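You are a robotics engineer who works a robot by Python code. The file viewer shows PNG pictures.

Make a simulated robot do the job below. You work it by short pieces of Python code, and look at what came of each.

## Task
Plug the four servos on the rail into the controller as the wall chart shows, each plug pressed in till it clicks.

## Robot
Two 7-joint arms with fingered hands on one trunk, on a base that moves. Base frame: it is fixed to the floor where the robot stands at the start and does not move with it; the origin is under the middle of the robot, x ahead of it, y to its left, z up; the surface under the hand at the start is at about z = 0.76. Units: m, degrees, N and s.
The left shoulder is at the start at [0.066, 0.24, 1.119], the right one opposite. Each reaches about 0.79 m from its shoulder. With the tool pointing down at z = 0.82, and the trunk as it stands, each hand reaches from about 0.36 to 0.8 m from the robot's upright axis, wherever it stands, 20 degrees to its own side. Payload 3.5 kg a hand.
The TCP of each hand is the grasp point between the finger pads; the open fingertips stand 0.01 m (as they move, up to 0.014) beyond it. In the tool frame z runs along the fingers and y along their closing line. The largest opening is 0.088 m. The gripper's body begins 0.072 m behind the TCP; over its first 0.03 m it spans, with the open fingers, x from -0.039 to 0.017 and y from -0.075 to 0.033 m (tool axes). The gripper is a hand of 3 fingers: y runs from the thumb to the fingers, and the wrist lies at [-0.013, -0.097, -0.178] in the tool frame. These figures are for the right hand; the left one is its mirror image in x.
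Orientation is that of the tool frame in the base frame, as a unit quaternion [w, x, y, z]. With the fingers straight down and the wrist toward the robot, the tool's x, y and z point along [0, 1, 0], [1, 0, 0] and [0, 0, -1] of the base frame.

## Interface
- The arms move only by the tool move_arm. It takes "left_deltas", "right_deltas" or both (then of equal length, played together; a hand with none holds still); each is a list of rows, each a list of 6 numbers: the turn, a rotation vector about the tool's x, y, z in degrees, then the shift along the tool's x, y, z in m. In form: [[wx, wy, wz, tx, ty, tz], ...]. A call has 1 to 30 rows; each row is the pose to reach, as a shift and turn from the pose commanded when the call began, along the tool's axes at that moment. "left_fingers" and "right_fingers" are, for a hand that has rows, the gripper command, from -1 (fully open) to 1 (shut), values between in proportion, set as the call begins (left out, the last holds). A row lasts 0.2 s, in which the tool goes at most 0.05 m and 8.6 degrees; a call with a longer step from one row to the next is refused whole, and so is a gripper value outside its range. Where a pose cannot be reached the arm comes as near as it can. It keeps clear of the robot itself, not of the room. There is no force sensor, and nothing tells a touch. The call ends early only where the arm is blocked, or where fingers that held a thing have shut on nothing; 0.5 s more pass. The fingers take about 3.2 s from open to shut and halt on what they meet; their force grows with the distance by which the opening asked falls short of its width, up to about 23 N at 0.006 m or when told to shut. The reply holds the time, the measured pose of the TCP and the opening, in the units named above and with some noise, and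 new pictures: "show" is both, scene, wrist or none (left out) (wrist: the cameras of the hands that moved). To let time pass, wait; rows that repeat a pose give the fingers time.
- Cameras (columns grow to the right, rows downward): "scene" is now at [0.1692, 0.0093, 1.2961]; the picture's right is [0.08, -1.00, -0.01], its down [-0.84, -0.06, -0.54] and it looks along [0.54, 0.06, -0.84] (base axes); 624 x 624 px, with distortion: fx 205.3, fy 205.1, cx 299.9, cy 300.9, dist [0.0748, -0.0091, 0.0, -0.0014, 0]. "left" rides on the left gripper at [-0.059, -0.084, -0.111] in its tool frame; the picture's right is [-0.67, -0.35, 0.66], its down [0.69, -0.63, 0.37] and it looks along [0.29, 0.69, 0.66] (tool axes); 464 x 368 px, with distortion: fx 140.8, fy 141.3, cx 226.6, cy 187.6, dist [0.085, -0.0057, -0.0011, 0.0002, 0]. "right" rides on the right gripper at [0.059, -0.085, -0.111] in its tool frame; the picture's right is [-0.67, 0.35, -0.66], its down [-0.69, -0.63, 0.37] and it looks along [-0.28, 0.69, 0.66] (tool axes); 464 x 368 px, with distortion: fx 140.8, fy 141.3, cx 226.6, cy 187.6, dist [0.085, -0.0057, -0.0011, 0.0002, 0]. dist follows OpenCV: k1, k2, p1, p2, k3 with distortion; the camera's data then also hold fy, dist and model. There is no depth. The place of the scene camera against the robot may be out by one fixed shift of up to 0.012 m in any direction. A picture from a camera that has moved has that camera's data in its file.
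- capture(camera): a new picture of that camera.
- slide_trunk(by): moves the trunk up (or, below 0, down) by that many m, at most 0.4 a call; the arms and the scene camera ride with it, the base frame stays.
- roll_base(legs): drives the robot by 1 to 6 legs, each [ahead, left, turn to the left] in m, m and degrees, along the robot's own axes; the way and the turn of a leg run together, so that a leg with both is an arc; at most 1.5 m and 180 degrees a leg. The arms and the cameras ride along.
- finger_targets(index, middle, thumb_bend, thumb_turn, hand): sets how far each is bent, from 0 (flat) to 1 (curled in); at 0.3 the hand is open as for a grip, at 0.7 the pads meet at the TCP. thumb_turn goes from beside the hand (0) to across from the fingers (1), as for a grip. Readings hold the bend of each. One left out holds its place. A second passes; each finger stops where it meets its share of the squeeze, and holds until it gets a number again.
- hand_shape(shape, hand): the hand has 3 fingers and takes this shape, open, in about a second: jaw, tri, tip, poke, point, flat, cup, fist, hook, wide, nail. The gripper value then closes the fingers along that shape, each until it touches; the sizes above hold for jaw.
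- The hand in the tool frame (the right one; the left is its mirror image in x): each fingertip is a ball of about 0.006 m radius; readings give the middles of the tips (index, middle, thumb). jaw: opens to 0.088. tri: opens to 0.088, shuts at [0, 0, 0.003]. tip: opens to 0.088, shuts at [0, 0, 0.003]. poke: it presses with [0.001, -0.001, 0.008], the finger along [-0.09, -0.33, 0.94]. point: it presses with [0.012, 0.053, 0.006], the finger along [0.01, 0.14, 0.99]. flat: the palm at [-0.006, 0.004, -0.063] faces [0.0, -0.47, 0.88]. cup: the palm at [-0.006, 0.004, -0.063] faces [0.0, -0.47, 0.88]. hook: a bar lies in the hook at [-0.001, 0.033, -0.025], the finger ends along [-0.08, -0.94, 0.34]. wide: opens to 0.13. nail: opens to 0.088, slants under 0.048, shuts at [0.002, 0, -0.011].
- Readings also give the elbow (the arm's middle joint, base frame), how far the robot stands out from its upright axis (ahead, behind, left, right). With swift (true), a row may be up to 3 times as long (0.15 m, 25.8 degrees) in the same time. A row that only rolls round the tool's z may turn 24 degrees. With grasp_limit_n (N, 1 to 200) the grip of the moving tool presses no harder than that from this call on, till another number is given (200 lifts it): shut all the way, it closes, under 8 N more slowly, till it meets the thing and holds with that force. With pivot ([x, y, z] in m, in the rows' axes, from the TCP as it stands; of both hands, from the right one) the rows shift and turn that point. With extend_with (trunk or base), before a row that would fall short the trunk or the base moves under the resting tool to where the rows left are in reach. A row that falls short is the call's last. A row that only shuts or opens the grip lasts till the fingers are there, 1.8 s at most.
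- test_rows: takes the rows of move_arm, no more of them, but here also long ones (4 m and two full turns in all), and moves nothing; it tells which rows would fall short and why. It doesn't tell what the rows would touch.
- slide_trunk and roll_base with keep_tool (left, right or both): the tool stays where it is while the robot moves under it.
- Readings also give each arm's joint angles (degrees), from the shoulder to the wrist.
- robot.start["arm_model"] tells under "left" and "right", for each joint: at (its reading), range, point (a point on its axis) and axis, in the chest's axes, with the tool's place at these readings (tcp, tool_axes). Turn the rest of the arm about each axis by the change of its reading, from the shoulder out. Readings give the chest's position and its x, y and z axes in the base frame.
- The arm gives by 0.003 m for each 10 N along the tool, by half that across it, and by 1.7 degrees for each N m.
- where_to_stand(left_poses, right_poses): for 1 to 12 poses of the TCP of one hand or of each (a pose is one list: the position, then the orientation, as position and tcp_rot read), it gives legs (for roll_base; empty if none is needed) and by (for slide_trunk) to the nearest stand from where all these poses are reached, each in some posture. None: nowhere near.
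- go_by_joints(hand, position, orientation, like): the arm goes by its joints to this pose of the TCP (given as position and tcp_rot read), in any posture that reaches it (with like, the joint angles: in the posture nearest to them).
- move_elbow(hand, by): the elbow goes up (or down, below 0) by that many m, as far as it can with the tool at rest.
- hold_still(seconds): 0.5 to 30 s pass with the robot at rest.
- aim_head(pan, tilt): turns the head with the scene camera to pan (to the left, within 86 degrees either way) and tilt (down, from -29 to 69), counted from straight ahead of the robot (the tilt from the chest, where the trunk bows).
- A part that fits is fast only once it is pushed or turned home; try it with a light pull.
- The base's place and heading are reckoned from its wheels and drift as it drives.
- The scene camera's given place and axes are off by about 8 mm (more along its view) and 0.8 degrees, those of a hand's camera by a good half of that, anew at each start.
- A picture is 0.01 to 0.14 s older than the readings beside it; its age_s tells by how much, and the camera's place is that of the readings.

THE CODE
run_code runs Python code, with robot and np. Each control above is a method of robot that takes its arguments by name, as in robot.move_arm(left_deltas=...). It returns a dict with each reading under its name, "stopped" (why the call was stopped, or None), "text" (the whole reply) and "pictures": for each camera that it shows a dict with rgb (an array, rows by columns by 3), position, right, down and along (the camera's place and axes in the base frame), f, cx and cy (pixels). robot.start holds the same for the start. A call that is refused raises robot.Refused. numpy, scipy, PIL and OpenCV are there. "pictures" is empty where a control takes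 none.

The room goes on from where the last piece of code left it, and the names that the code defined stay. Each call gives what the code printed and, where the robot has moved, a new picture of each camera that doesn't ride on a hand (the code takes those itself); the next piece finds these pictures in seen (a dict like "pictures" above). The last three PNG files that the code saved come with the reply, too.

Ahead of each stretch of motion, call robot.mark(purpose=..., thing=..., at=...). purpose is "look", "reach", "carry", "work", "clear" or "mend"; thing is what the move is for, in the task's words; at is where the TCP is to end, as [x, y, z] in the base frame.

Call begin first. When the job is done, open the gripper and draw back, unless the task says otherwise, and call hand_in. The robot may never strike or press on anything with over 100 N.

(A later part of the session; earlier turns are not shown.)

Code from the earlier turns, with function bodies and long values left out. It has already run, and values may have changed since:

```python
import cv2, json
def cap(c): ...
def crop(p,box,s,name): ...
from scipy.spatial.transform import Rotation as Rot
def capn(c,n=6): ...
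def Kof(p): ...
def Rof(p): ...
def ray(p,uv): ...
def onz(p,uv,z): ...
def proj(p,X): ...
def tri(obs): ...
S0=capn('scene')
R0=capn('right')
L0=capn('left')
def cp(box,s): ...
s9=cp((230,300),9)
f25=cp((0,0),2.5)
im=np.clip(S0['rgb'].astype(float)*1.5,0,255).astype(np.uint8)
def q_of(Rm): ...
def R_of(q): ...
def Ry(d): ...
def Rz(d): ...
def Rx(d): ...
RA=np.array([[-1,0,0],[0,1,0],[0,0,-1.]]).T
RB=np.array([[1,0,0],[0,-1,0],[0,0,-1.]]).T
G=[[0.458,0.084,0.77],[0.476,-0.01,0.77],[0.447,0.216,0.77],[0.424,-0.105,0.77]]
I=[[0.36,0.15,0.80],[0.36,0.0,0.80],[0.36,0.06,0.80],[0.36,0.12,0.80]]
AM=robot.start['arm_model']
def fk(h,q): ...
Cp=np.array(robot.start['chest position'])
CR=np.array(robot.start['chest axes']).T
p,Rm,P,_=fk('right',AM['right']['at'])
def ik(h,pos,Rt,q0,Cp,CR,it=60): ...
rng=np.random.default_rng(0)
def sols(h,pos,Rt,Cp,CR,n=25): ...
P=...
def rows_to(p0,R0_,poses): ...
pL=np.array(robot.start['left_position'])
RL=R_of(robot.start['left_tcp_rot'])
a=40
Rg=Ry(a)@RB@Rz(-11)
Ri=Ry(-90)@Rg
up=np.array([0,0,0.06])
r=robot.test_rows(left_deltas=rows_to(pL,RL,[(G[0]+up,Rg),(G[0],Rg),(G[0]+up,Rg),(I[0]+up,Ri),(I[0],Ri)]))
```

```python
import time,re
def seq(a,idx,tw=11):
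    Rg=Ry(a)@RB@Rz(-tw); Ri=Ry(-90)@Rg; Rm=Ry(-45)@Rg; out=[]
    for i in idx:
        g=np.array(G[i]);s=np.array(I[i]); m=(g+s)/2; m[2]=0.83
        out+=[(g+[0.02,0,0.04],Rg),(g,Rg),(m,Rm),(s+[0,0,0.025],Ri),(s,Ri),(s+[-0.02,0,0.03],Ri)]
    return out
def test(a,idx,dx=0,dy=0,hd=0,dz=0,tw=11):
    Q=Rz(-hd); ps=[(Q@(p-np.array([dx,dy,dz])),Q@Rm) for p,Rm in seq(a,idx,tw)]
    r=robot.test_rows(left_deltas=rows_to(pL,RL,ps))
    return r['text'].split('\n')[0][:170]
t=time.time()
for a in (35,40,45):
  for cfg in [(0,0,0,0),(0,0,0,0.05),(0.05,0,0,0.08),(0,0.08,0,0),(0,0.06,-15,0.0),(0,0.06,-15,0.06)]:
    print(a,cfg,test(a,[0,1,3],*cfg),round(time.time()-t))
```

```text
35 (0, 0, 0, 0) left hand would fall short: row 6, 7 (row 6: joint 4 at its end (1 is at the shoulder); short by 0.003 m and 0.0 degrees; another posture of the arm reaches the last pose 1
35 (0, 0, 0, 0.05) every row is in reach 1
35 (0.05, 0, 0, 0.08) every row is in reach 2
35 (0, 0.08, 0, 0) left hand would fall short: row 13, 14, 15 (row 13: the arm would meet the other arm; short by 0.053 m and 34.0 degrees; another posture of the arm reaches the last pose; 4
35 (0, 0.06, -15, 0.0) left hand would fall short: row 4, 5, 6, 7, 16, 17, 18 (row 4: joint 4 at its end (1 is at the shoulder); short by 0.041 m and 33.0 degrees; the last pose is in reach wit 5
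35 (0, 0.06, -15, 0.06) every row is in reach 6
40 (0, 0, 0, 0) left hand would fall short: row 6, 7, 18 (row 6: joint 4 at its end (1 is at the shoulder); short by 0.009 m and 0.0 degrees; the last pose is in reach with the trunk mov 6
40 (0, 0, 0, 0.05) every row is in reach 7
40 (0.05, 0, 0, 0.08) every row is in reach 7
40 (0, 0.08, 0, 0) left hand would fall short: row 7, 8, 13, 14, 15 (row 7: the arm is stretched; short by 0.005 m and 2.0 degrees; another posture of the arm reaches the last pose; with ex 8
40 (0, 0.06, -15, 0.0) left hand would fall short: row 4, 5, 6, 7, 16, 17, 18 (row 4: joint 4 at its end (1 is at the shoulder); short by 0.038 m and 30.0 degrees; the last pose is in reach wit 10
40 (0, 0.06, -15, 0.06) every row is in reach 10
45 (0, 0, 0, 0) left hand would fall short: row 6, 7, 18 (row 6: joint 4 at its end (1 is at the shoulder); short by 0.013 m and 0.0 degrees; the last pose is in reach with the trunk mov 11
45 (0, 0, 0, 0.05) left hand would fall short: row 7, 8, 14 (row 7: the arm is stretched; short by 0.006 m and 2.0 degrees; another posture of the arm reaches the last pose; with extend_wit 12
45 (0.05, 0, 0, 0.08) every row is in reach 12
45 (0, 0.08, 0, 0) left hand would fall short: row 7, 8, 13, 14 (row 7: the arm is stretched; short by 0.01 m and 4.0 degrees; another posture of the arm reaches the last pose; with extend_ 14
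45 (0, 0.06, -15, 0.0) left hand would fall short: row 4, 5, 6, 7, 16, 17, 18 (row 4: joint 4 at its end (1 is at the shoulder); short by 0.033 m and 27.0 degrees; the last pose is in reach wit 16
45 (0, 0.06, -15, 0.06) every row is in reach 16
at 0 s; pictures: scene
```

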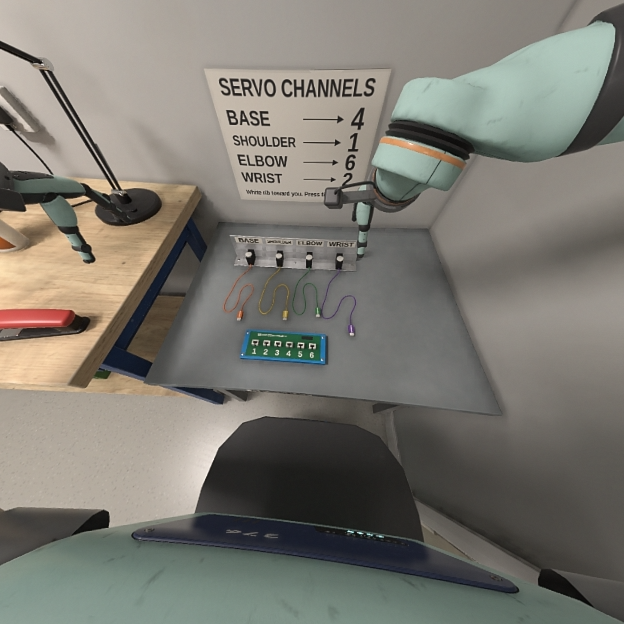

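```python
robot.mark(purpose="reach",thing="SHOULDER servo's plug",at=[0.458,0.084,0.77])
r=robot.slide_trunk(by=0.06); print(r['text'])
pL=np.array(r['left_position']);RL=R_of(r['left_tcp_rot'])
Cp=np.array(r['chest position']); CR=np.array(r['chest axes']).T
for a in (35,40,45):
  for cfg in [(0,0,0,0),(0.03,0,0,0),(0.06,0,0,0),(0.09,0,0,0)]:
    print(a,cfg,test(a,[0,1,3],*cfg))
for i in range(3):
    c=robot.capture(camera='left'); print(c['text'][:300], c['pictures']['left']['position'],c['pictures']['left']['along'])
```

```text
clock: 1.3
left_position: [0.4302, 0.3604, 1.1115]
left_tcp_rot: [0.0, 0.708, 0.707, 0.002]
left_finger_gap: 0.0875
left_shape: jaw
left_bend: [0.3, 0.3, 0.3, 0.97]
left_fingertips: [[-0.0054, 0.0498, 0.0015], [0.0088, 0.0501, 0.0037], [-0.0004, -0.0501, 0.001]]
left_joint angles: [7.1, 122.3, 2.3, 122.0, 108.4, -53.9, 57.8]
left_elbow: [0.0752, 0.4906, 1.3474]
right_position: [0.4984, -0.073, 1.0889]
right_tcp_rot: [-0.001, 0.708, 0.706, -0.002]
right_finger_gap: 0.0879
right_shape: jaw
right_bend: [0.3, 0.3, 0.3, 0.97]
right_fingertips: [[0.0051, 0.0493, 0.0017], [-0.0087, 0.0501, 0.0033], [0.0006, -0.0504, 0.0006]]
right_joint angles: [120.0, 53.6, -100.0, 112.7, -127.0, 77.4, -111.6]
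right_elbow: [0.3, -0.3435, 1.3511]
trunk travel left (down, up): [-0.263, 0.192]
robot x, y, heading: [-0.0016, 0.0043, 0.4]
stands out: [0.562, 0.23, 0.572, 0.412]
chest position: [0.002, 0.0003, 1.187]
chest axes: [[0.9949, -0.0001, -0.1011], [0.0, 1.0, -0.0005], [0.1011, 0.0005, 0.9949]]
head pan, tilt: [4.8, 47.6]
35 (0, 0, 0, 0) left hand would fall short: row 1, 2, 3, 4, 5, 6, 7, 8, 9, 10, 11, 12, 13, 14, 15, 16, 17, 18 (row 1: joint 1, 2 at its end (1 is at the shoulder); short by 0.204 m and 4
35 (0.03, 0, 0, 0) left hand would fall short: row 1, 2, 3, 4, 5, 6, 7, 8, 9, 10, 11, 12, 13, 14, 15, 16, 17, 18 (row 1: joint 1, 2 at its end (1 is at the shoulder); short by 0.193 m and 4
35 (0.06, 0, 0, 0) left hand would fall short: row 1, 2, 3, 4, 5, 6, 7, 8, 9, 10, 11, 12, 13, 14, 15, 16, 17, 18 (row 1: joint 1, 2 at its end (1 is at the shoulder); short by 0.183 m and 3
35 (0.09, 0, 0, 0) left hand would fall short: row 1, 2, 3, 4, 5, 6, 7, 8, 9, 10, 11, 12, 13, 14, 15, 16, 17, 18 (row 1: joint 1, 2 at its end (1 is at the shoulder); short by 0.173 m and 3
40 (0, 0, 0, 0) left hand would fall short: row 1, 2, 3, 4, 5, 6, 7, 8, 9, 10, 11, 12, 13, 14, 15, 16, 17, 18 (row 1: joint 1, 2 at its end (1 is at the shoulder); short by 0.209 m and 4
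40 (0.03, 0, 0, 0) left hand would fall short: row 1, 2, 3, 4, 5, 6, 7, 8, 9, 10, 11, 12, 13, 14, 15, 16, 17, 18 (row 1: joint 1, 2 at its end (1 is at the shoulder); short by 0.198 m and 4
40 (0.06, 0, 0, 0) left hand would fall short: row 1, 2, 3, 4, 5, 6, 7, 8, 9, 10, 11, 12, 13, 14, 15, 16, 17, 18 (row 1: joint 1, 2 at its end (1 is at the shoulder); short by 0.187 m and 4
40 (0.09, 0, 0, 0) left hand would fall short: row 1, 2, 3, 4, 5, 6, 7, 8, 9, 10, 11, 12, 13, 14, 15, 16, 17, 18 (row 1: joint 1, 2 at its end (1 is at the shoulder); short by 0.178 m and 3
45 (0, 0, 0, 0) left hand would fall short: row 1, 2, 3, 4, 5, 6, 7, 8, 9, 10, 11, 12, 13, 14, 15, 16, 17, 18 (row 1: joint 1, 2 at its end (1 is at the shoulder); short by 0.213 m and 4
45 (0.03, 0, 0, 0) left hand would fall short: row 1, 2, 3, 4, 5, 6, 7, 8, 9, 10, 11, 12, 13, 14, 15, 16, 17, 18 (row 1: joint 1, 2, 5 at its end (1 is at the shoulder); short by 0.202 m an
45 (0.06, 0, 0, 0) left hand would fall short: row 1, 2, 3, 4, 5, 6, 7, 8, 9, 10, 11, 12, 13, 14, 15, 16, 17, 18 (row 1: joint 1, 2, 5 at its end (1 is at the shoulder); short by 0.193 m an
45 (0.09, 0, 0, 0) left hand would fall short: row 1, 2, 3, 4, 5, 6, 7, 8, 9, 10, 11, 12, 13, 14, 15, 16, 17, 18 (row 1: joint 1, 2, 5 at its end (1 is at the shoulder); short by 0.183 m an
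taken [0.3473 0.2998 1.2231] [ 0.6968  0.286  -0.6578]
taken [0.3473 0.2998 1.2231] [ 0.6968  0.286  -0.6578]
taken [0.3473 0.2998 1.2231] [ 0.6968  0.286  -0.6578]
at 1 s; pictures: scene
```

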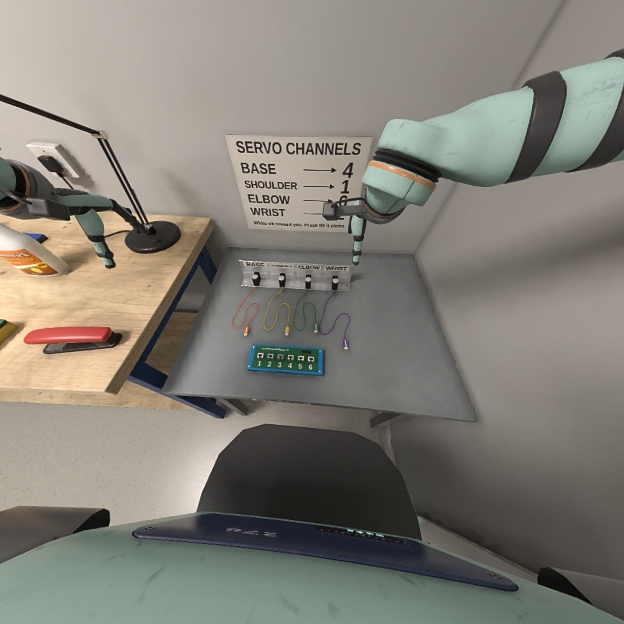

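```python
S1=capn('scene');R1=capn('right');L1=capn('left')
a=40;Rg=Ry(a)@RB@Rz(-11); Ri=Ry(-90)@Rg
sh=np.array([0.06,0,0])
import warnings; warnings.filterwarnings('ignore')
for nm,g,Rt in (('preG',np.array(G[0])+[0.02,0,0.05],Rg),('Ggrn',G[1],Rg),('Gpur',G[3],Rg),('Gorg',G[2],Rg),('I1',np.array(I[0])+[0,0,0.02],Ri),('I6',I[1],Ri)):
    ss=sols('left',g,Rt,Cp+sh,CR,50)
    print(nm,len(ss))
    for q,P in sorted([s for s in ss if s[0][1]>0 and s[0][5]<0],key=lambda s:s[1][3][2]): print('   ',q.round(),P[3].round(2))
```

```text
preG 23
    [  41.    4.   -0.   63.  113. -149.   18.] [0.3  0.23 0.95]
    [  42.   10.  -10.   63.  115. -138.   13.] [0.31 0.26 0.96]
    [  48.   25.  -39.   64.  127. -110.    0.] [0.34 0.31 1.  ]
    [ 67.  36. -81.  64. 153. -81. -20.] [0.38 0.34 1.08]
    [  89.   31. -126.   64. -163.  -67.  -50.] [0.42 0.29 1.17]
    [  90.   30. -127.   64. -162.  -67.  -51.] [0.42 0.28 1.17]
    [  93.   27. -137.   64. -150.  -68.  -57.] [0.42 0.26 1.18]
    [  97.   23. -146.   64. -136.  -70.  -63.] [0.42 0.24 1.19]
Ggrn 29
    [  50.    3.  -25.   42.  104. -109.   -8.] [0.33 0.2  0.98]
    [ 56.  11. -50.  43. 124. -94. -13.] [0.36 0.23 1.01]
    [ 58.  12. -56.  43. 128. -92. -14.] [0.36 0.23 1.01]
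    [ 67.  16. -83.  43. 152. -79. -24.] [0.38 0.24 1.05]
    [ 69.  16. -88.  43. 156. -77. -26.] [0.39 0.24 1.05]
    [ 71.  16. -95.  43. 164. -74. -30.] [0.39 0.23 1.06]
    [ 71.  16. -95.  43. 164. -74. -30.] [0.39 0.23 1.06]
    [ 71.  16. -95.  43. 164. -74. -30.] [0.39 0.23 1.06]
    [  82.   12. -125.   43. -161.  -69.  -45.] [0.4 0.2 1.1]
    [  82.   12. -126.   43. -160.  -69.  -45.] [0.4 0.2 1.1]
    [  86.    9. -138.   43. -145.  -70.  -51.] [0.4  0.19 1.11]
    [  88.    6. -147.   43. -132.  -72.  -54.] [0.4  0.17 1.12]
Gpur 21
    [ 69.   8. -88.  48. 148. -65. -19.] [0.38 0.19 1.05]
    [  75.    7. -102.   48.  164.  -60.  -27.] [0.39 0.18 1.07]
    [  75.    7. -102.   48.  164.  -60.  -27.] [0.39 0.18 1.07]
    [  75.    7. -102.   48.  164.  -60.  -27.] [0.39 0.18 1.07]
    [  85.    3. -125.   48. -162.  -56.  -43.] [0.4  0.15 1.1 ]
    [  86.    2. -127.   48. -159.  -56.  -44.] [0.39 0.15 1.11]
Gorg 33
    [  32.   16.    3.   63.  121. -154.    9.] [0.27 0.3  0.94]
    [  35.   31.  -25.   63.  127. -124.   -7.] [0.28 0.37 0.97]
    [  37.   36.  -34.   63.  131. -116.  -12.] [0.29 0.38 0.99]
    [ 59.  49. -84.  64. 157. -84. -36.] [0.34 0.4  1.08]
    [ 64.  49. -94.  64. 164. -80. -41.] [0.35 0.4  1.09]
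    [ 64.  49. -94.  64. 164. -80. -41.] [0.35 0.4  1.09]
    [ 64.  49. -94.  64. 164. -80. -41.] [0.35 0.4  1.09]
    [  80.   42. -130.   64. -164.  -72.  -62.] [0.39 0.36 1.14]
    [  85.   38. -142.   63. -150.  -72.  -69.] [0.4  0.33 1.15]
    [  85.   38. -142.   63. -150.  -72.  -69.] [0.4  0.33 1.15]
    [  85.   37. -143.   63. -149.  -73.  -70.] [0.4  0.33 1.15]
    [  85.   37. -144.   63. -148.  -73.  -71.] [0.4  0.33 1.15]
    [  86.   36. -147.   63. -144.  -73.  -72.] [0.41 0.32 1.15]
I1 22
    [-31.   7.  -9. 132.  66. -56. -96.] [-0.07  0.26  0.93]
    [-27.  25. -18. 133.  53. -39. -81.] [-0.05  0.35  0.94]
    [-20.  41. -29. 133.  28. -27. -52.] [-0.01  0.42  0.97]
    [-12.  53. -41. 134.  -3. -25. -13.] [0.04 0.47 0.99]
    [  59.   62. -124.  134.  -35.  -74.   79.] [0.3  0.46 1.1 ]
    [  65.   58. -131.  134.  -33.  -79.   85.] [0.32 0.45 1.11]
    [  70.   54. -137.  134.  -30.  -86.   91.] [0.34 0.43 1.12]
I6 25
    [-10.  19. -49. 122.  -3. -40. -31.] [0.03 0.31 0.9 ]
    [-15.  14. -46. 122.   3. -38. -43.] [0.01 0.29 0.9 ]
    [-18.  11. -43. 122.   9. -38. -53.] [-0.01  0.27  0.9 ]
    [-18.  10. -42. 122.   9. -38. -54.] [-0.01  0.27  0.9 ]
    [-25.   1. -37. 122.  22. -39. -76.] [-0.04  0.22  0.91]
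    [  9.  31. -67. 123. -17. -51.   9.] [0.13 0.37 0.91]
    [ 12.  32. -70. 123. -18. -53.  14.] [0.15 0.38 0.92]
    [ 22.  35. -80. 123. -19. -61.  28.] [0.2  0.38 0.94]
    [ 39.  36. -95. 123. -17. -73.  49.] [0.27 0.37 0.97]
at 1 s; pictures: none, as the robot has not moved
```

```python
robot.mark(purpose="reach",thing="SHOULDER servo's plug",at=[0.458,0.084,0.77])
r=robot.roll_base(legs=[[0.06,0,0]]); print(r['text'])
r=robot.hand_shape(shape='tip',hand='left'); print(r['text'])
Cp=np.array(r['chest position']); CR=np.array(r['chest axes']).T
pre=np.array([0.458,0.084,0.768])-0.07*Rg[:,2]
q0=np.array(r['left_joint angles'])
q1,e,P=ik('left',pre,Rg,[55,30,-58,60,138,-95,-8],Cp,CR); print(pre,q1,e)
for t in np.linspace(0,1,9):
    p,Rm,P,_=fk('left',q0+(q1-q0)*t); print((CR@p+Cp).round(3),(CR@P[5]+Cp).round(3),(CR@P[3]+Cp).round(3))
L2=capn('left');S2=capn('scene');R2=capn('right')
crop(L2,(0,0,464,368),2.5,'a.png')
```

```text
clock: 2.9
left_position: [0.4963, 0.3594, 1.1113]
left_tcp_rot: [-0.001, 0.707, 0.707, 0.0]
left_finger_gap: 0.0875
left_shape: jaw
left_bend: [0.3, 0.3, 0.3, 0.97]
left_fingertips: [[-0.0054, 0.0498, 0.0015], [0.0088, 0.0501, 0.0037], [-0.0004, -0.0501, 0.001]]
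left_joint angles: [7.2, 122.2, 2.3, 122.2, 108.2, -53.9, 58.1]
left_elbow: [0.1376, 0.4945, 1.3436]
right_position: [0.561, -0.0716, 1.0881]
right_tcp_rot: [-0.002, 0.708, 0.706, -0.003]
right_finger_gap: 0.0879
right_shape: jaw
right_bend: [0.3, 0.3, 0.3, 0.97]
right_fingertips: [[0.0051, 0.0493, 0.0017], [-0.0087, 0.0501, 0.0033], [0.0006, -0.0504, 0.0006]]
right_joint angles: [120.2, 53.6, -99.9, 112.8, -126.8, 77.7, -111.7]
right_elbow: [0.3644, -0.3417, 1.3515]
trunk travel left (down, up): [-0.263, 0.192]
robot x, y, heading: [0.063, 0.0009, -0.0]
stands out: [0.564, 0.247, 0.573, 0.411]
chest position: [0.0662, 0.0011, 1.1861]
chest axes: [[0.9946, 0.0002, -0.1042], [-0.0003, 1.0, -0.001], [0.1042, 0.001, 0.9946]]
head pan, tilt: [4.8, 47.6]
clock: 3.8
left_position: [0.492, 0.3594, 1.1126]
left_tcp_rot: [0.001, 0.708, 0.706, 0.002]
left_finger_gap: 0.0882
left_shape: tip
left_bend: [0.31, 0.92, 0.3, 0.97]
left_fingertips: [[-0.0003, 0.0487, 0.0018], [0.0085, -0.0027, -0.0381], [-0.0004, -0.0501, 0.001]]
left_joint angles: [7.0, 122.1, 2.4, 122.1, 108.1, -53.8, 57.9]
left_elbow: [0.1387, 0.4965, 1.3452]
right_position: [0.5581, -0.0716, 1.0907]
right_tcp_rot: [-0.001, 0.707, 0.707, -0.003]
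right_finger_gap: 0.0879
right_shape: jaw
right_bend: [0.3, 0.3, 0.3, 0.97]
right_fingertips: [[0.0051, 0.0493, 0.0017], [-0.0087, 0.0501, 0.0033], [0.0006, -0.0504, 0.0006]]
right_joint angles: [120.1, 53.6, -99.9, 112.7, -126.8, 77.6, -111.7]
right_elbow: [0.3644, -0.3417, 1.3515]
trunk travel left (down, up): [-0.263, 0.192]
robot x, y, heading: [0.0626, 0.0009, -0.0]
stands out: [0.561, 0.247, 0.573, 0.411]
chest position: [0.0621, 0.0003, 1.1868]
chest axes: [[0.9949, 0.0003, -0.1004], [-0.0004, 1.0, -0.001], [0.1004, 0.001, 0.9949]]
head pan, tilt: [4.8, 47.6]
[0.503  0.084  0.8216] [ 59.1182  28.1797 -57.2582  53.8099 139.781  -99.3427 -11.0646] 3.238133783914445e-05
[0.488 0.358 1.114] [0.39  0.37  1.292] [0.136 0.493 1.345]
[0.502 0.4   1.093] [0.409 0.428 1.271] [0.138 0.521 1.29 ]
[0.513 0.419 1.05 ] [0.434 0.469 1.23 ] [0.154 0.534 1.231]
[0.524 0.408 0.995] [0.465 0.485 1.174] [0.182 0.532 1.175]
[0.533 0.369 0.94 ] [0.503 0.471 1.112] [0.219 0.514 1.125]
[0.538 0.308 0.892] [0.542 0.429 1.055] [0.261 0.481 1.085]
[0.535 0.234 0.856] [0.576 0.361 1.009] [0.303 0.434 1.058]
[0.523 0.157 0.833] [0.601 0.276 0.978] [0.34  0.376 1.044]
[0.503 0.084 0.822] [0.613 0.182 0.962] [0.369 0.31  1.042]
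at 4 s; pictures: scene, a.png
```

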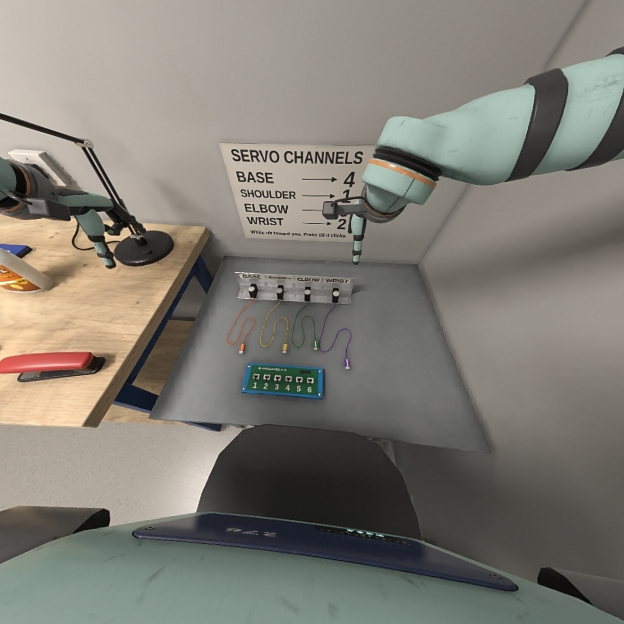

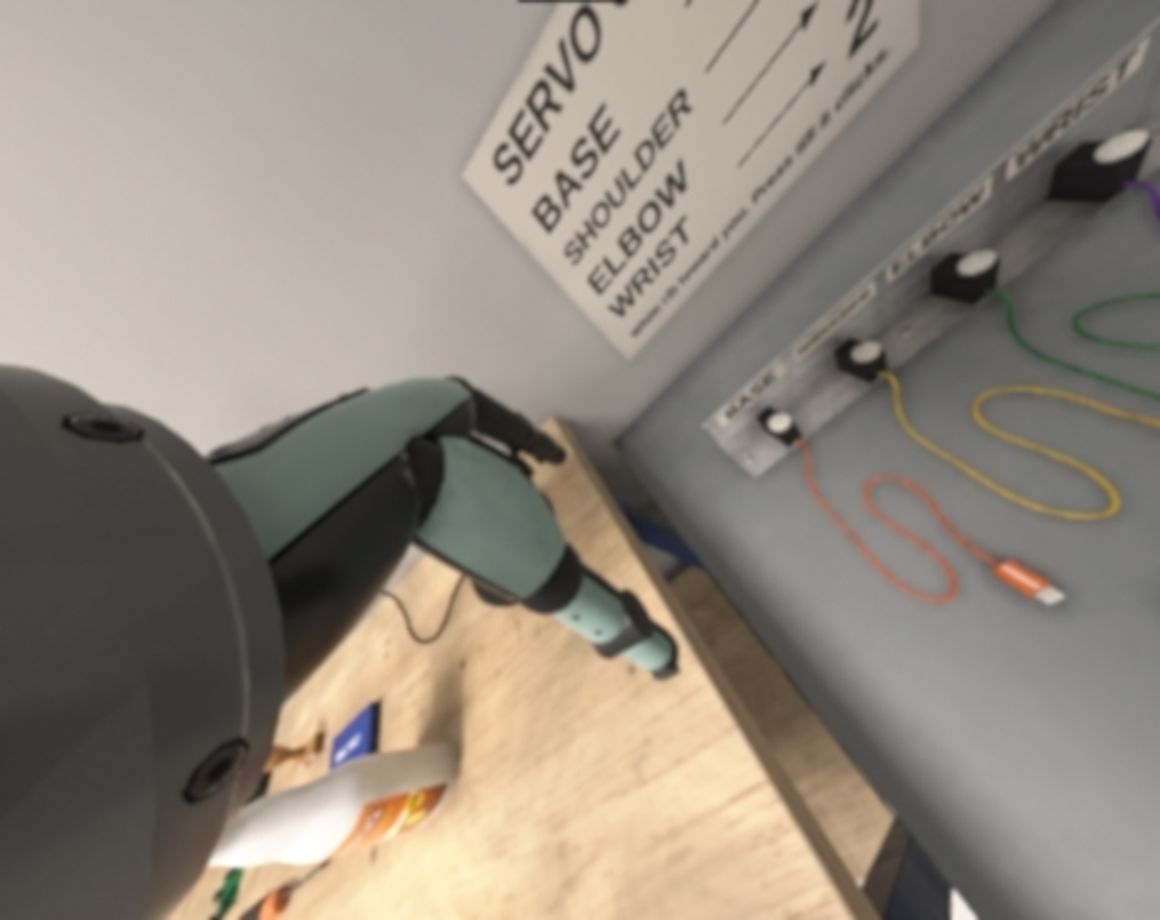

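```python
a=38;Rg=Ry(a)@RB; Ri=Ry(-90)@Rg
pre=np.array([0.492,0.084,0.85])
q1,e,P=ik('left',pre,Rg,[55,30,-58,60,138,-95,-8],Cp,CR); print(pre,q1,e)
for t in np.linspace(0,1,9):
    p,Rm,P,_=fk('left',q0+(q1-q0)*t); print((CR@(p+Rm@[0,-0.056,0.006])+Cp).round(3),(CR@P[5]+Cp).round(3))
robot.mark(purpose="reach",thing="SHOULDER servo's plug",at=[0.458,0.084,0.77])
r=robot.go_by_joints(hand='left',position=[float(x) for x in pre],orientation=[float(x) for x in q_of(Rg)],like=[float(x) for x in q1]); print(r['text'])
L3=capn('left');S3=capn('scene');R3=capn('right');r3=r
crop(L3,(0,0,464,368),2.5,'a.png')
pL=pre;RL=Rg
for a in (35,38,42): print(a,test(a,[0,1,2,3],tw=0))
```

```text
[0.492 0.084 0.85 ] [  59.0737   30.0468  -55.2675   58.5576  145.5826 -105.2401  -14.9218] 4.0906429147205996e-05
[0.432 0.358 1.108] [0.39  0.37  1.292]
[0.442 0.396 1.089] [0.408 0.425 1.272]
[0.45  0.414 1.052] [0.432 0.463 1.233]
[0.459 0.408 1.006] [0.463 0.478 1.181]
[0.469 0.38  0.958] [0.5   0.464 1.124]
[0.479 0.333 0.916] [0.539 0.423 1.071]
[0.487 0.273 0.883] [0.574 0.358 1.028]
[0.49  0.207 0.859] [0.599 0.274 0.998]
[0.488 0.14  0.845] [0.611 0.181 0.982]
clock: 7.1
left_position: [0.4913, 0.0835, 0.8497]
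left_tcp_rot: [0.001, 0.946, -0.002, -0.325]
left_finger_gap: 0.0882
left_shape: tip
left_bend: [0.3, 0.93, 0.3, 0.97]
left_fingertips: [[-0.0003, 0.0487, 0.0018], [0.0068, -0.0032, -0.0383], [-0.0004, -0.0501, 0.001]]
left_joint angles: [58.1, 30.7, -54.0, 61.2, 144.5, -105.2, -13.5]
left_elbow: [0.3671, 0.3238, 1.0425]
right_position: [0.5582, -0.0722, 1.0892]
right_tcp_rot: [-0.001, 0.707, 0.707, -0.003]
right_finger_gap: 0.0879
right_shape: jaw
right_bend: [0.3, 0.3, 0.3, 0.97]
right_fingertips: [[0.0051, 0.0493, 0.0017], [-0.0087, 0.0501, 0.0033], [0.0006, -0.0504, 0.0006]]
right_joint angles: [120.4, 53.6, -100.1, 112.9, -126.7, 77.5, -111.5]
right_elbow: [0.3632, -0.3425, 1.3556]
trunk travel left (down, up): [-0.263, 0.192]
robot x, y, heading: [0.0626, 0.0009, -0.0]
stands out: [0.611, 0.247, 0.401, 0.412]
chest position: [0.0648, -0.0, 1.186]
chest axes: [[0.9948, 0.0003, -0.1023], [-0.0003, 1.0, -0.0001], [0.1023, 0.0002, 0.9948]]
head pan, tilt: [4.8, 47.6]
35 every row is in reach
38 every row is in reach
42 every row is in reach
at 7 s; pictures: scene, a.png
```

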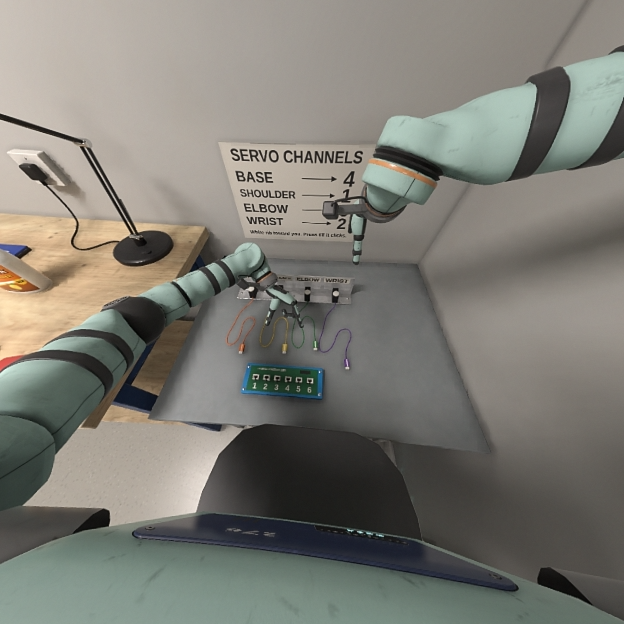

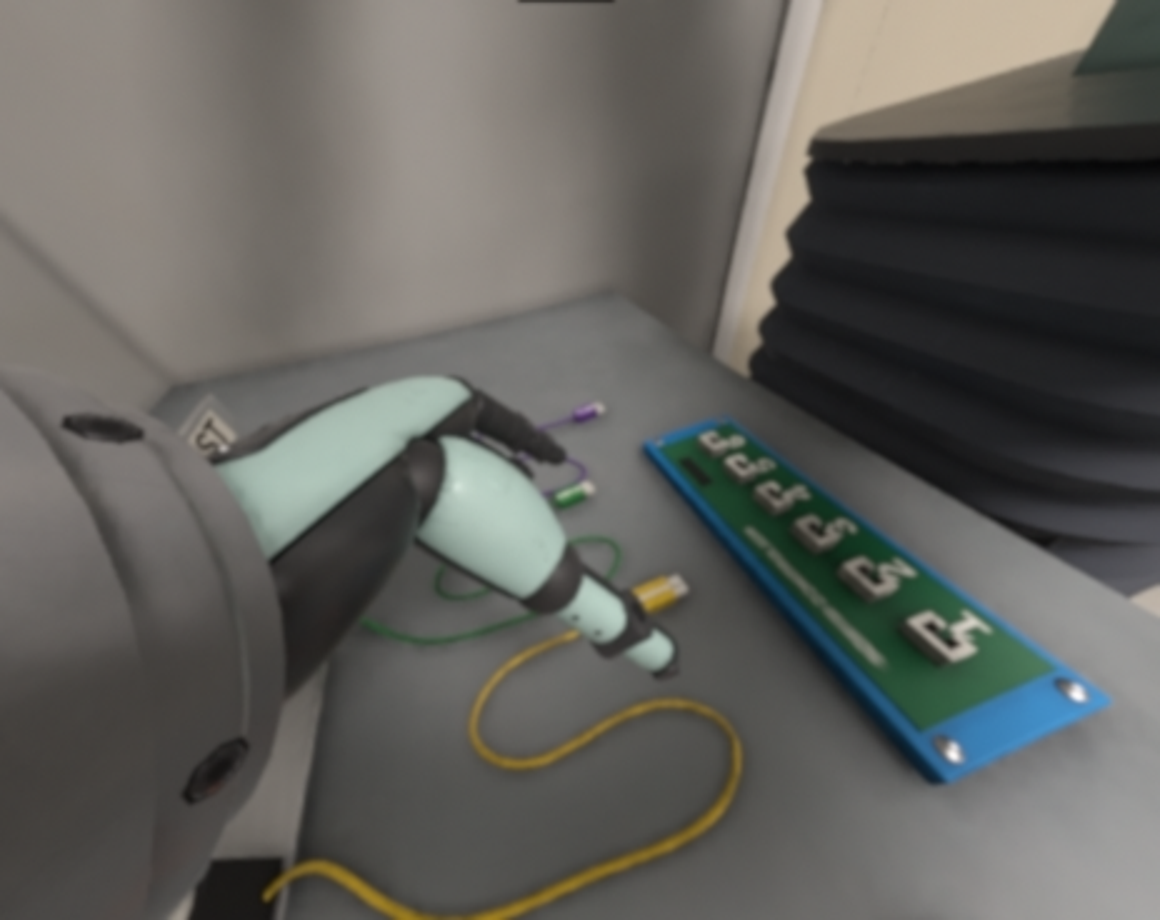

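```python
from scipy.spatial.transform import Slerp
a=38
cmd=[pre.copy(),Rg.copy()]
def gv(w): return float(np.clip(1-2*w/0.088,-1,1))
def lin(p0,R0_,p1,R1_,n=None,v=0.03,w=8.0):
    p1=np.array(p1,float)
    ang=np.degrees(Rot.from_matrix(R0_.T@R1_).magnitude())
    m=max(1,int(np.ceil(max(np.linalg.norm(p1-p0)/v,ang/w))),n or 1)
    sl=Slerp([0,1],Rot.from_matrix([R0_,R1_]))
    return [(p0+(p1-p0)*t,sl(t).as_matrix()) for t in np.arange(1,m+1)/m]
def rep(r):
    p=np.array(r['left_position']);Rm=R_of(r['left_tcp_rot'])
    print('t',r['clock'],'stop',r['stopped'],'pos',p,'err mm',((p-cmd[0])*1000).round(1),'rot',np.degrees(Rot.from_matrix(Rm@cmd[1].T).as_rotvec()).round(2),'gap',r['left_finger_gap'])
    print('   tips',r['left_fingertips'][0],r['left_fingertips'][2],'q',r['left_joint angles'],'elb',r['left_elbow'],'chest',r['chest position'])
def play(poses,**kw):
    global last
    r=robot.move_arm(left_deltas=rows_to(cmd[0],cmd[1],poses),**kw)
    cmd[0]=np.array(poses[-1][0],float);cmd[1]=poses[-1][1]; last=r; rep(r)
    if r['stopped']: print(r['text'])
    return r
def go(p,Rm=None,n=None,v=0.03,**kw):
    return play(lin(cmd[0],cmd[1],p,cmd[1] if Rm is None else Rm,n,v),**kw)
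V={}
def snap(k,cams=('left',)):
    for c in cams:
        p=capn(c); p['r']=last; V[c[0].upper()+str(k)]=p
for k,p in dict(S0=S0,S1=S1,S2=S2,S3=S3,L0=L0,L1=L1,L2=L2,L3=L3,R0=R0,R1=R1,R2=R2,R3=R3).items(): V[k]=p
print(onz(L3,f25(677,585),0.766),onz(L3,f25(938,630),0.783))
go([0.474,0.084,0.80],n=8,left_fingers=gv(0.034))
snap(4,('left','scene','right'))
crop(V['L4'],(0,0,464,368),2.5,'a.png')
crop(V['L4'],(200,150,320,270),8,'b.png')
crop(V['L4'],(260,130,464,330),5,'c.png')
```

```text
[0.4344 0.0831 0.766 ] [0.3474 0.1513 0.783 ]
t 9.0 stop None pos [0.4744 0.0836 0.8   ] err mm [ 0.4 -0.4  0. ] rot [-0.04  0.07 -0.11] gap 0.0332
   tips [0.0003, 0.0214, 0.0027] [0.0002, -0.024, 0.0024] q [53.4, 27.9, -54.1, 58.3, 139.4, -102.1, -19.2] elb [0.3519, 0.3179, 1.0178] chest [0.0647, 0.0001, 1.186]
at 9 s; pictures: scene, a.png, b.png, c.png
```

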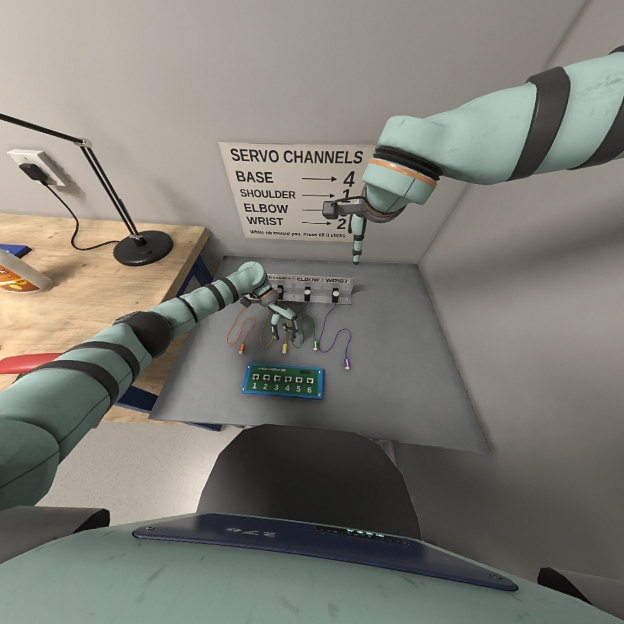

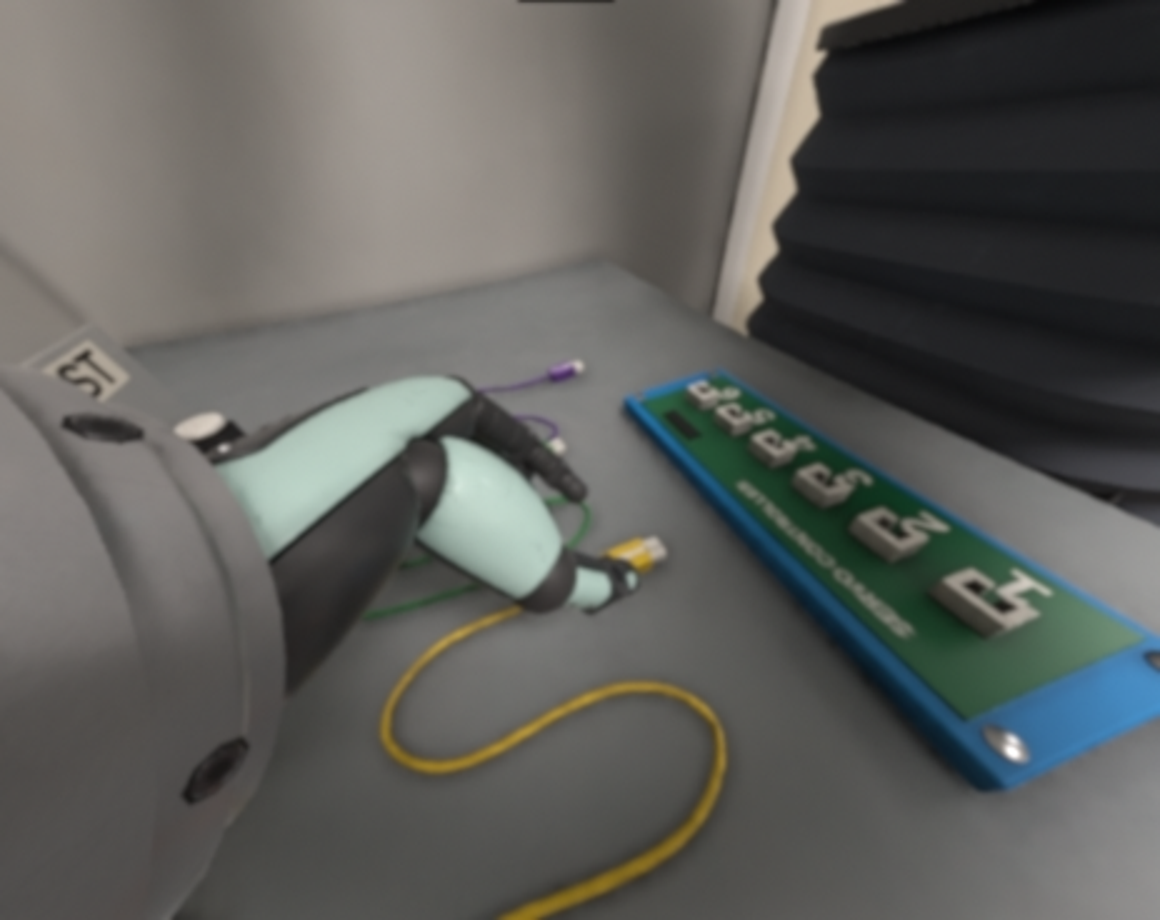

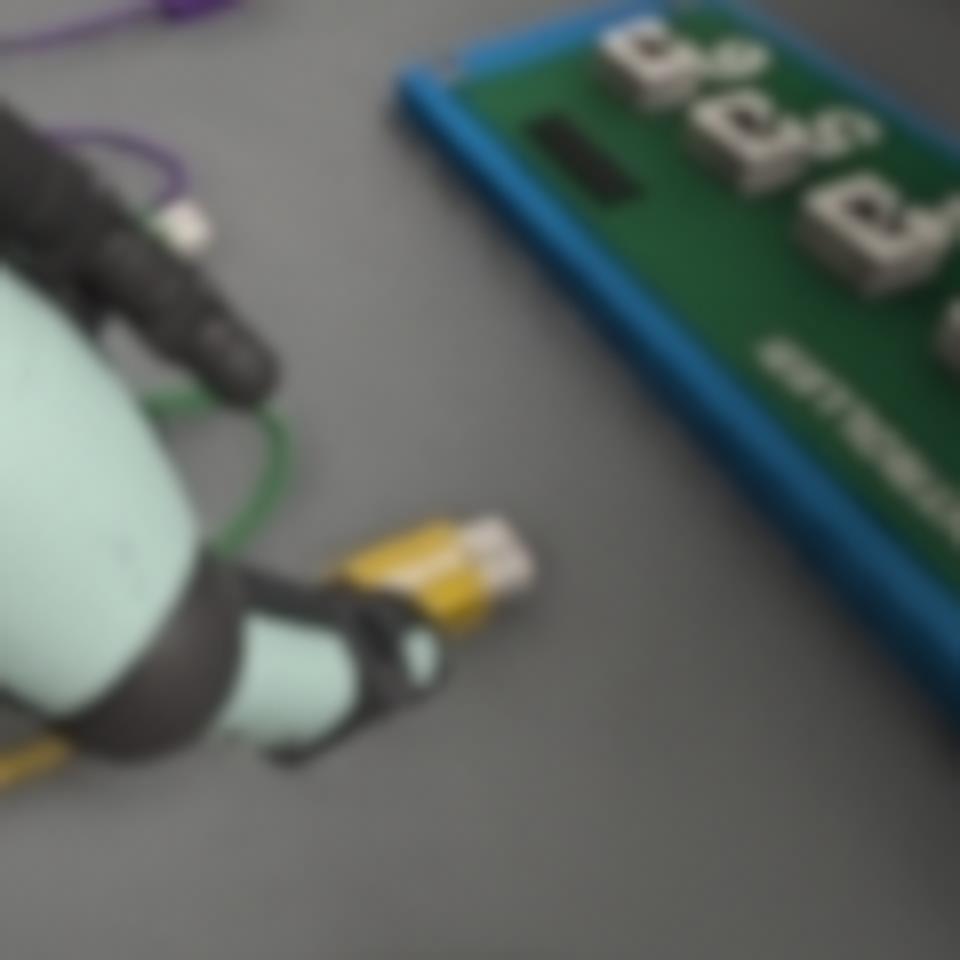

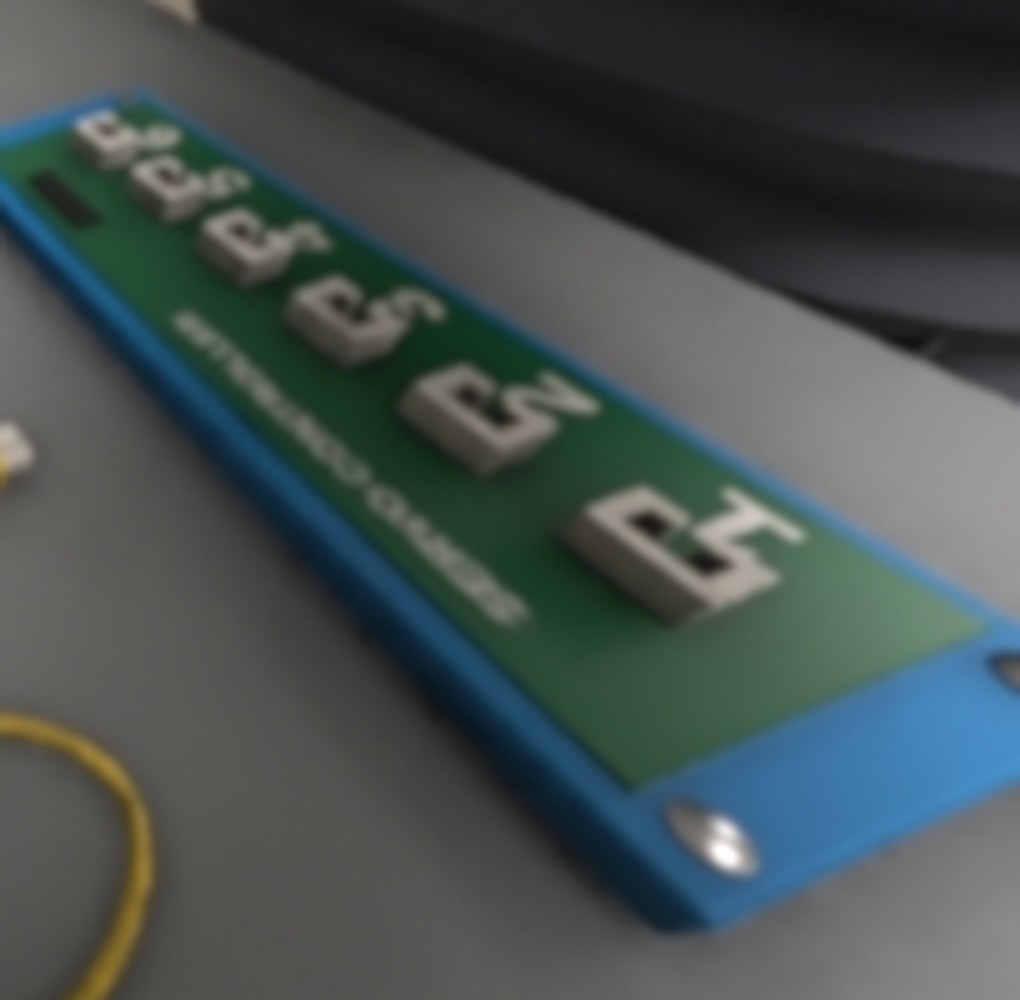

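```python
def sharp(im,s=1.2,it=15):
    f=(im.astype(np.float32)/255)+1e-3; u=f.copy(); g=lambda x:cv2.GaussianBlur(x,(0,0),s)
    for _ in range(it): u*=g(f/g(u))
    return np.clip(u*255,0,255).astype(np.uint8)
def tipsW(r):
    return np.array(r['left_position'])+np.array(r['left_fingertips'])@R_of(r['left_tcp_rot']).T
for k in ('L4','S4','R4'): print(k,proj(V[k],tipsW(last)).round(1).tolist())
crop(sharp(V['L3']['rgb']),(215,105,455,320),5,'a.png')
crop(V['S4'],(230,305,360,405),9,'b.png')
crop(V['R4'],(0,100,240,368),4,'c.png')
```

```text
L4 [[224.7, 201.9], [198.0, 212.4], [240.9, 235.6]]
S4 [[291.3, 338.9], [283.9, 324.9], [276.4, 337.7]]
R4 [[21.4, 249.9], [27.8, 219.9], [-17.2, 232.9]]
at 9 s; pictures: a.png, b.png, c.png
```

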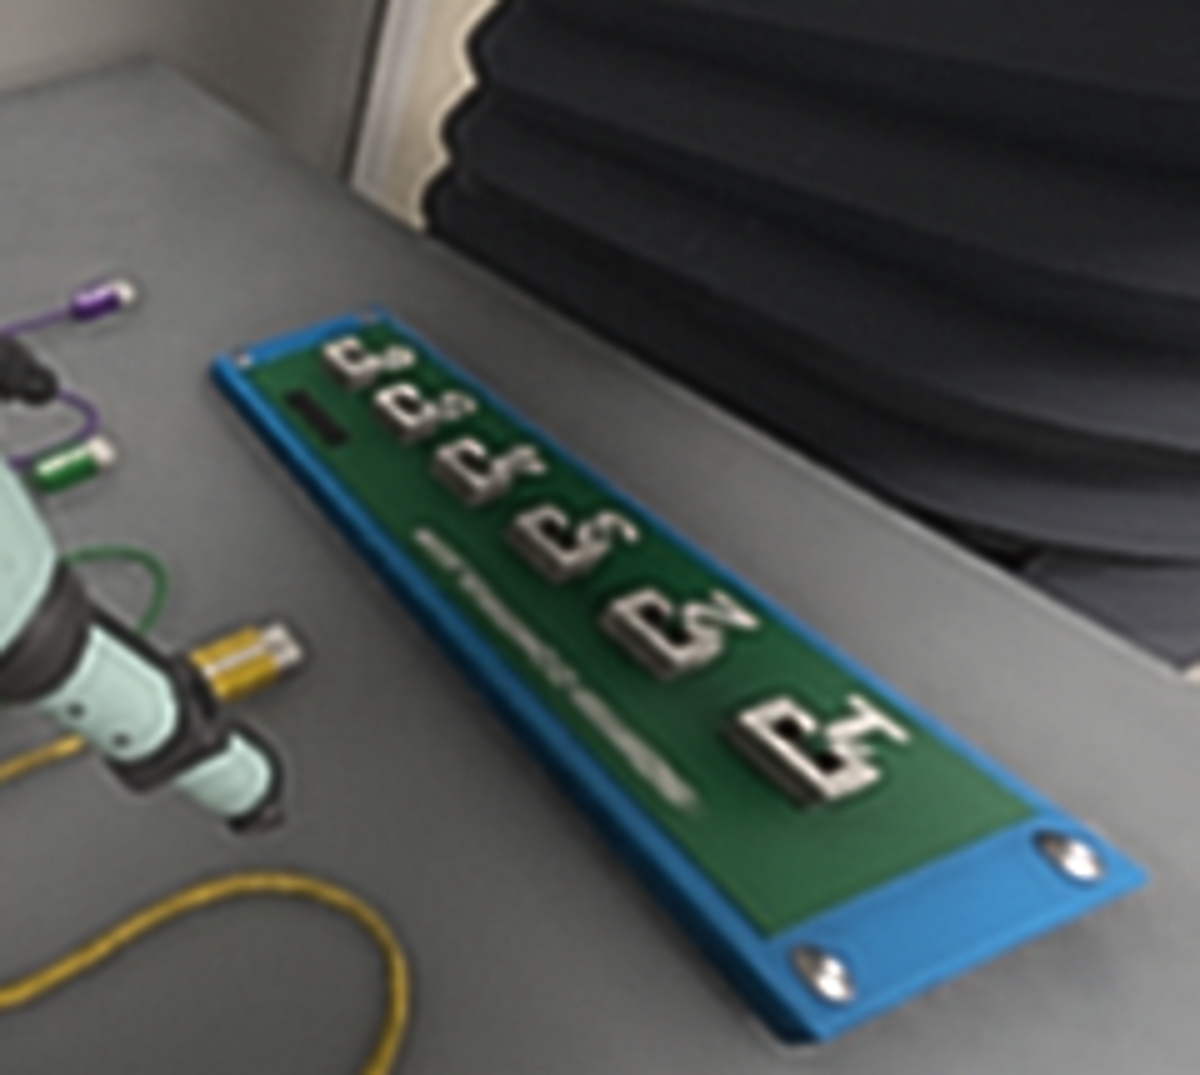

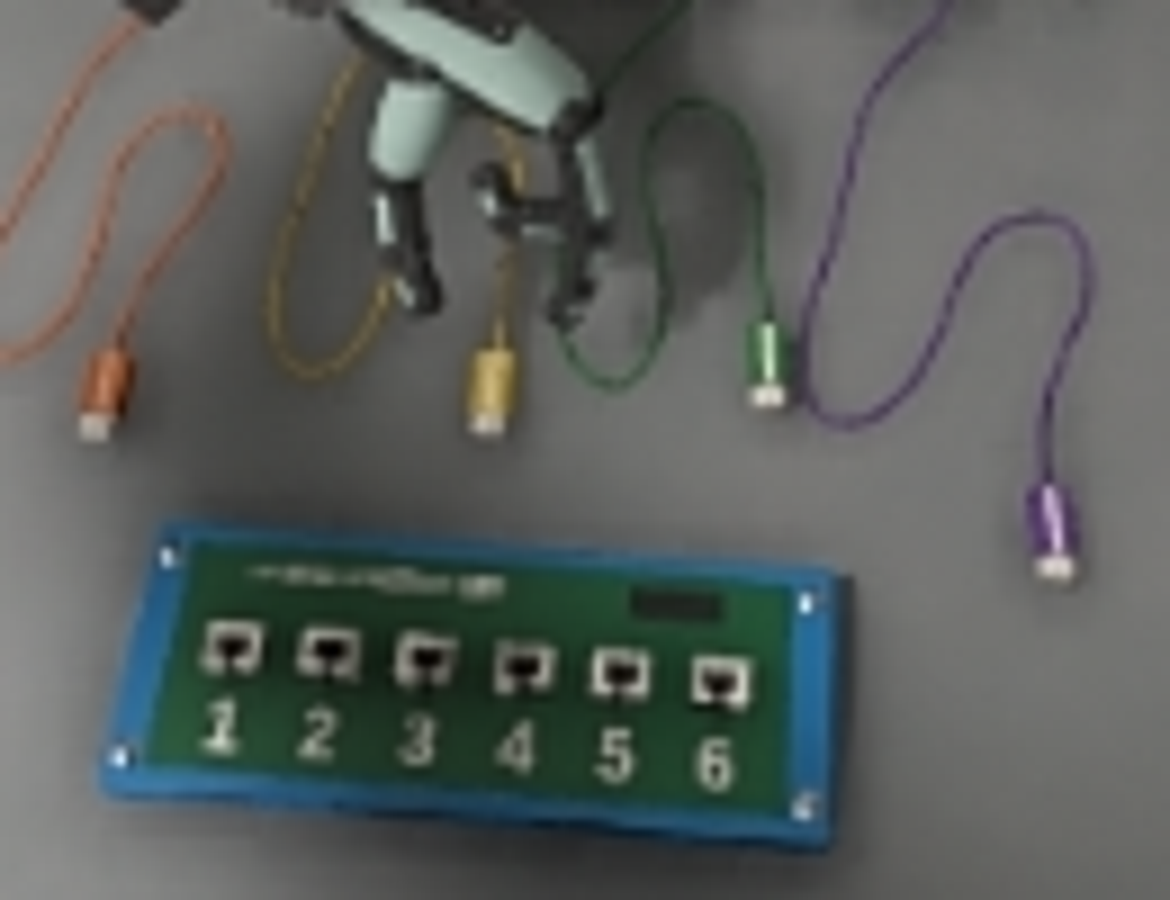

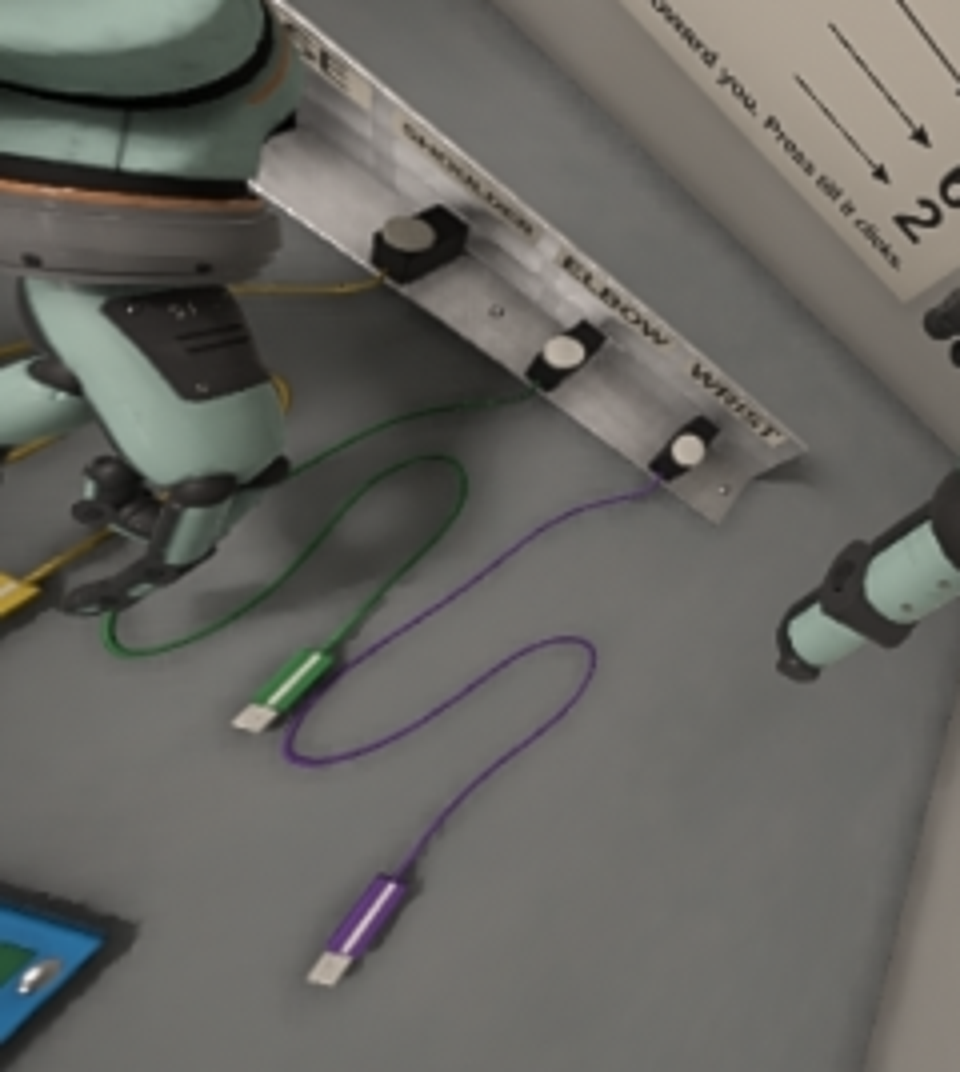

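```python
crop(sharp(V['L4']['rgb']),(210,90,464,320),5,'a.png')
crop(sharp(V['L2']['rgb']),(170,0,464,260),4,'b.png')
crop(V['S2'],(210,135,430,405),4,'c.png')
```

```text
at 9 s; pictures: a.png, b.png, c.png
```

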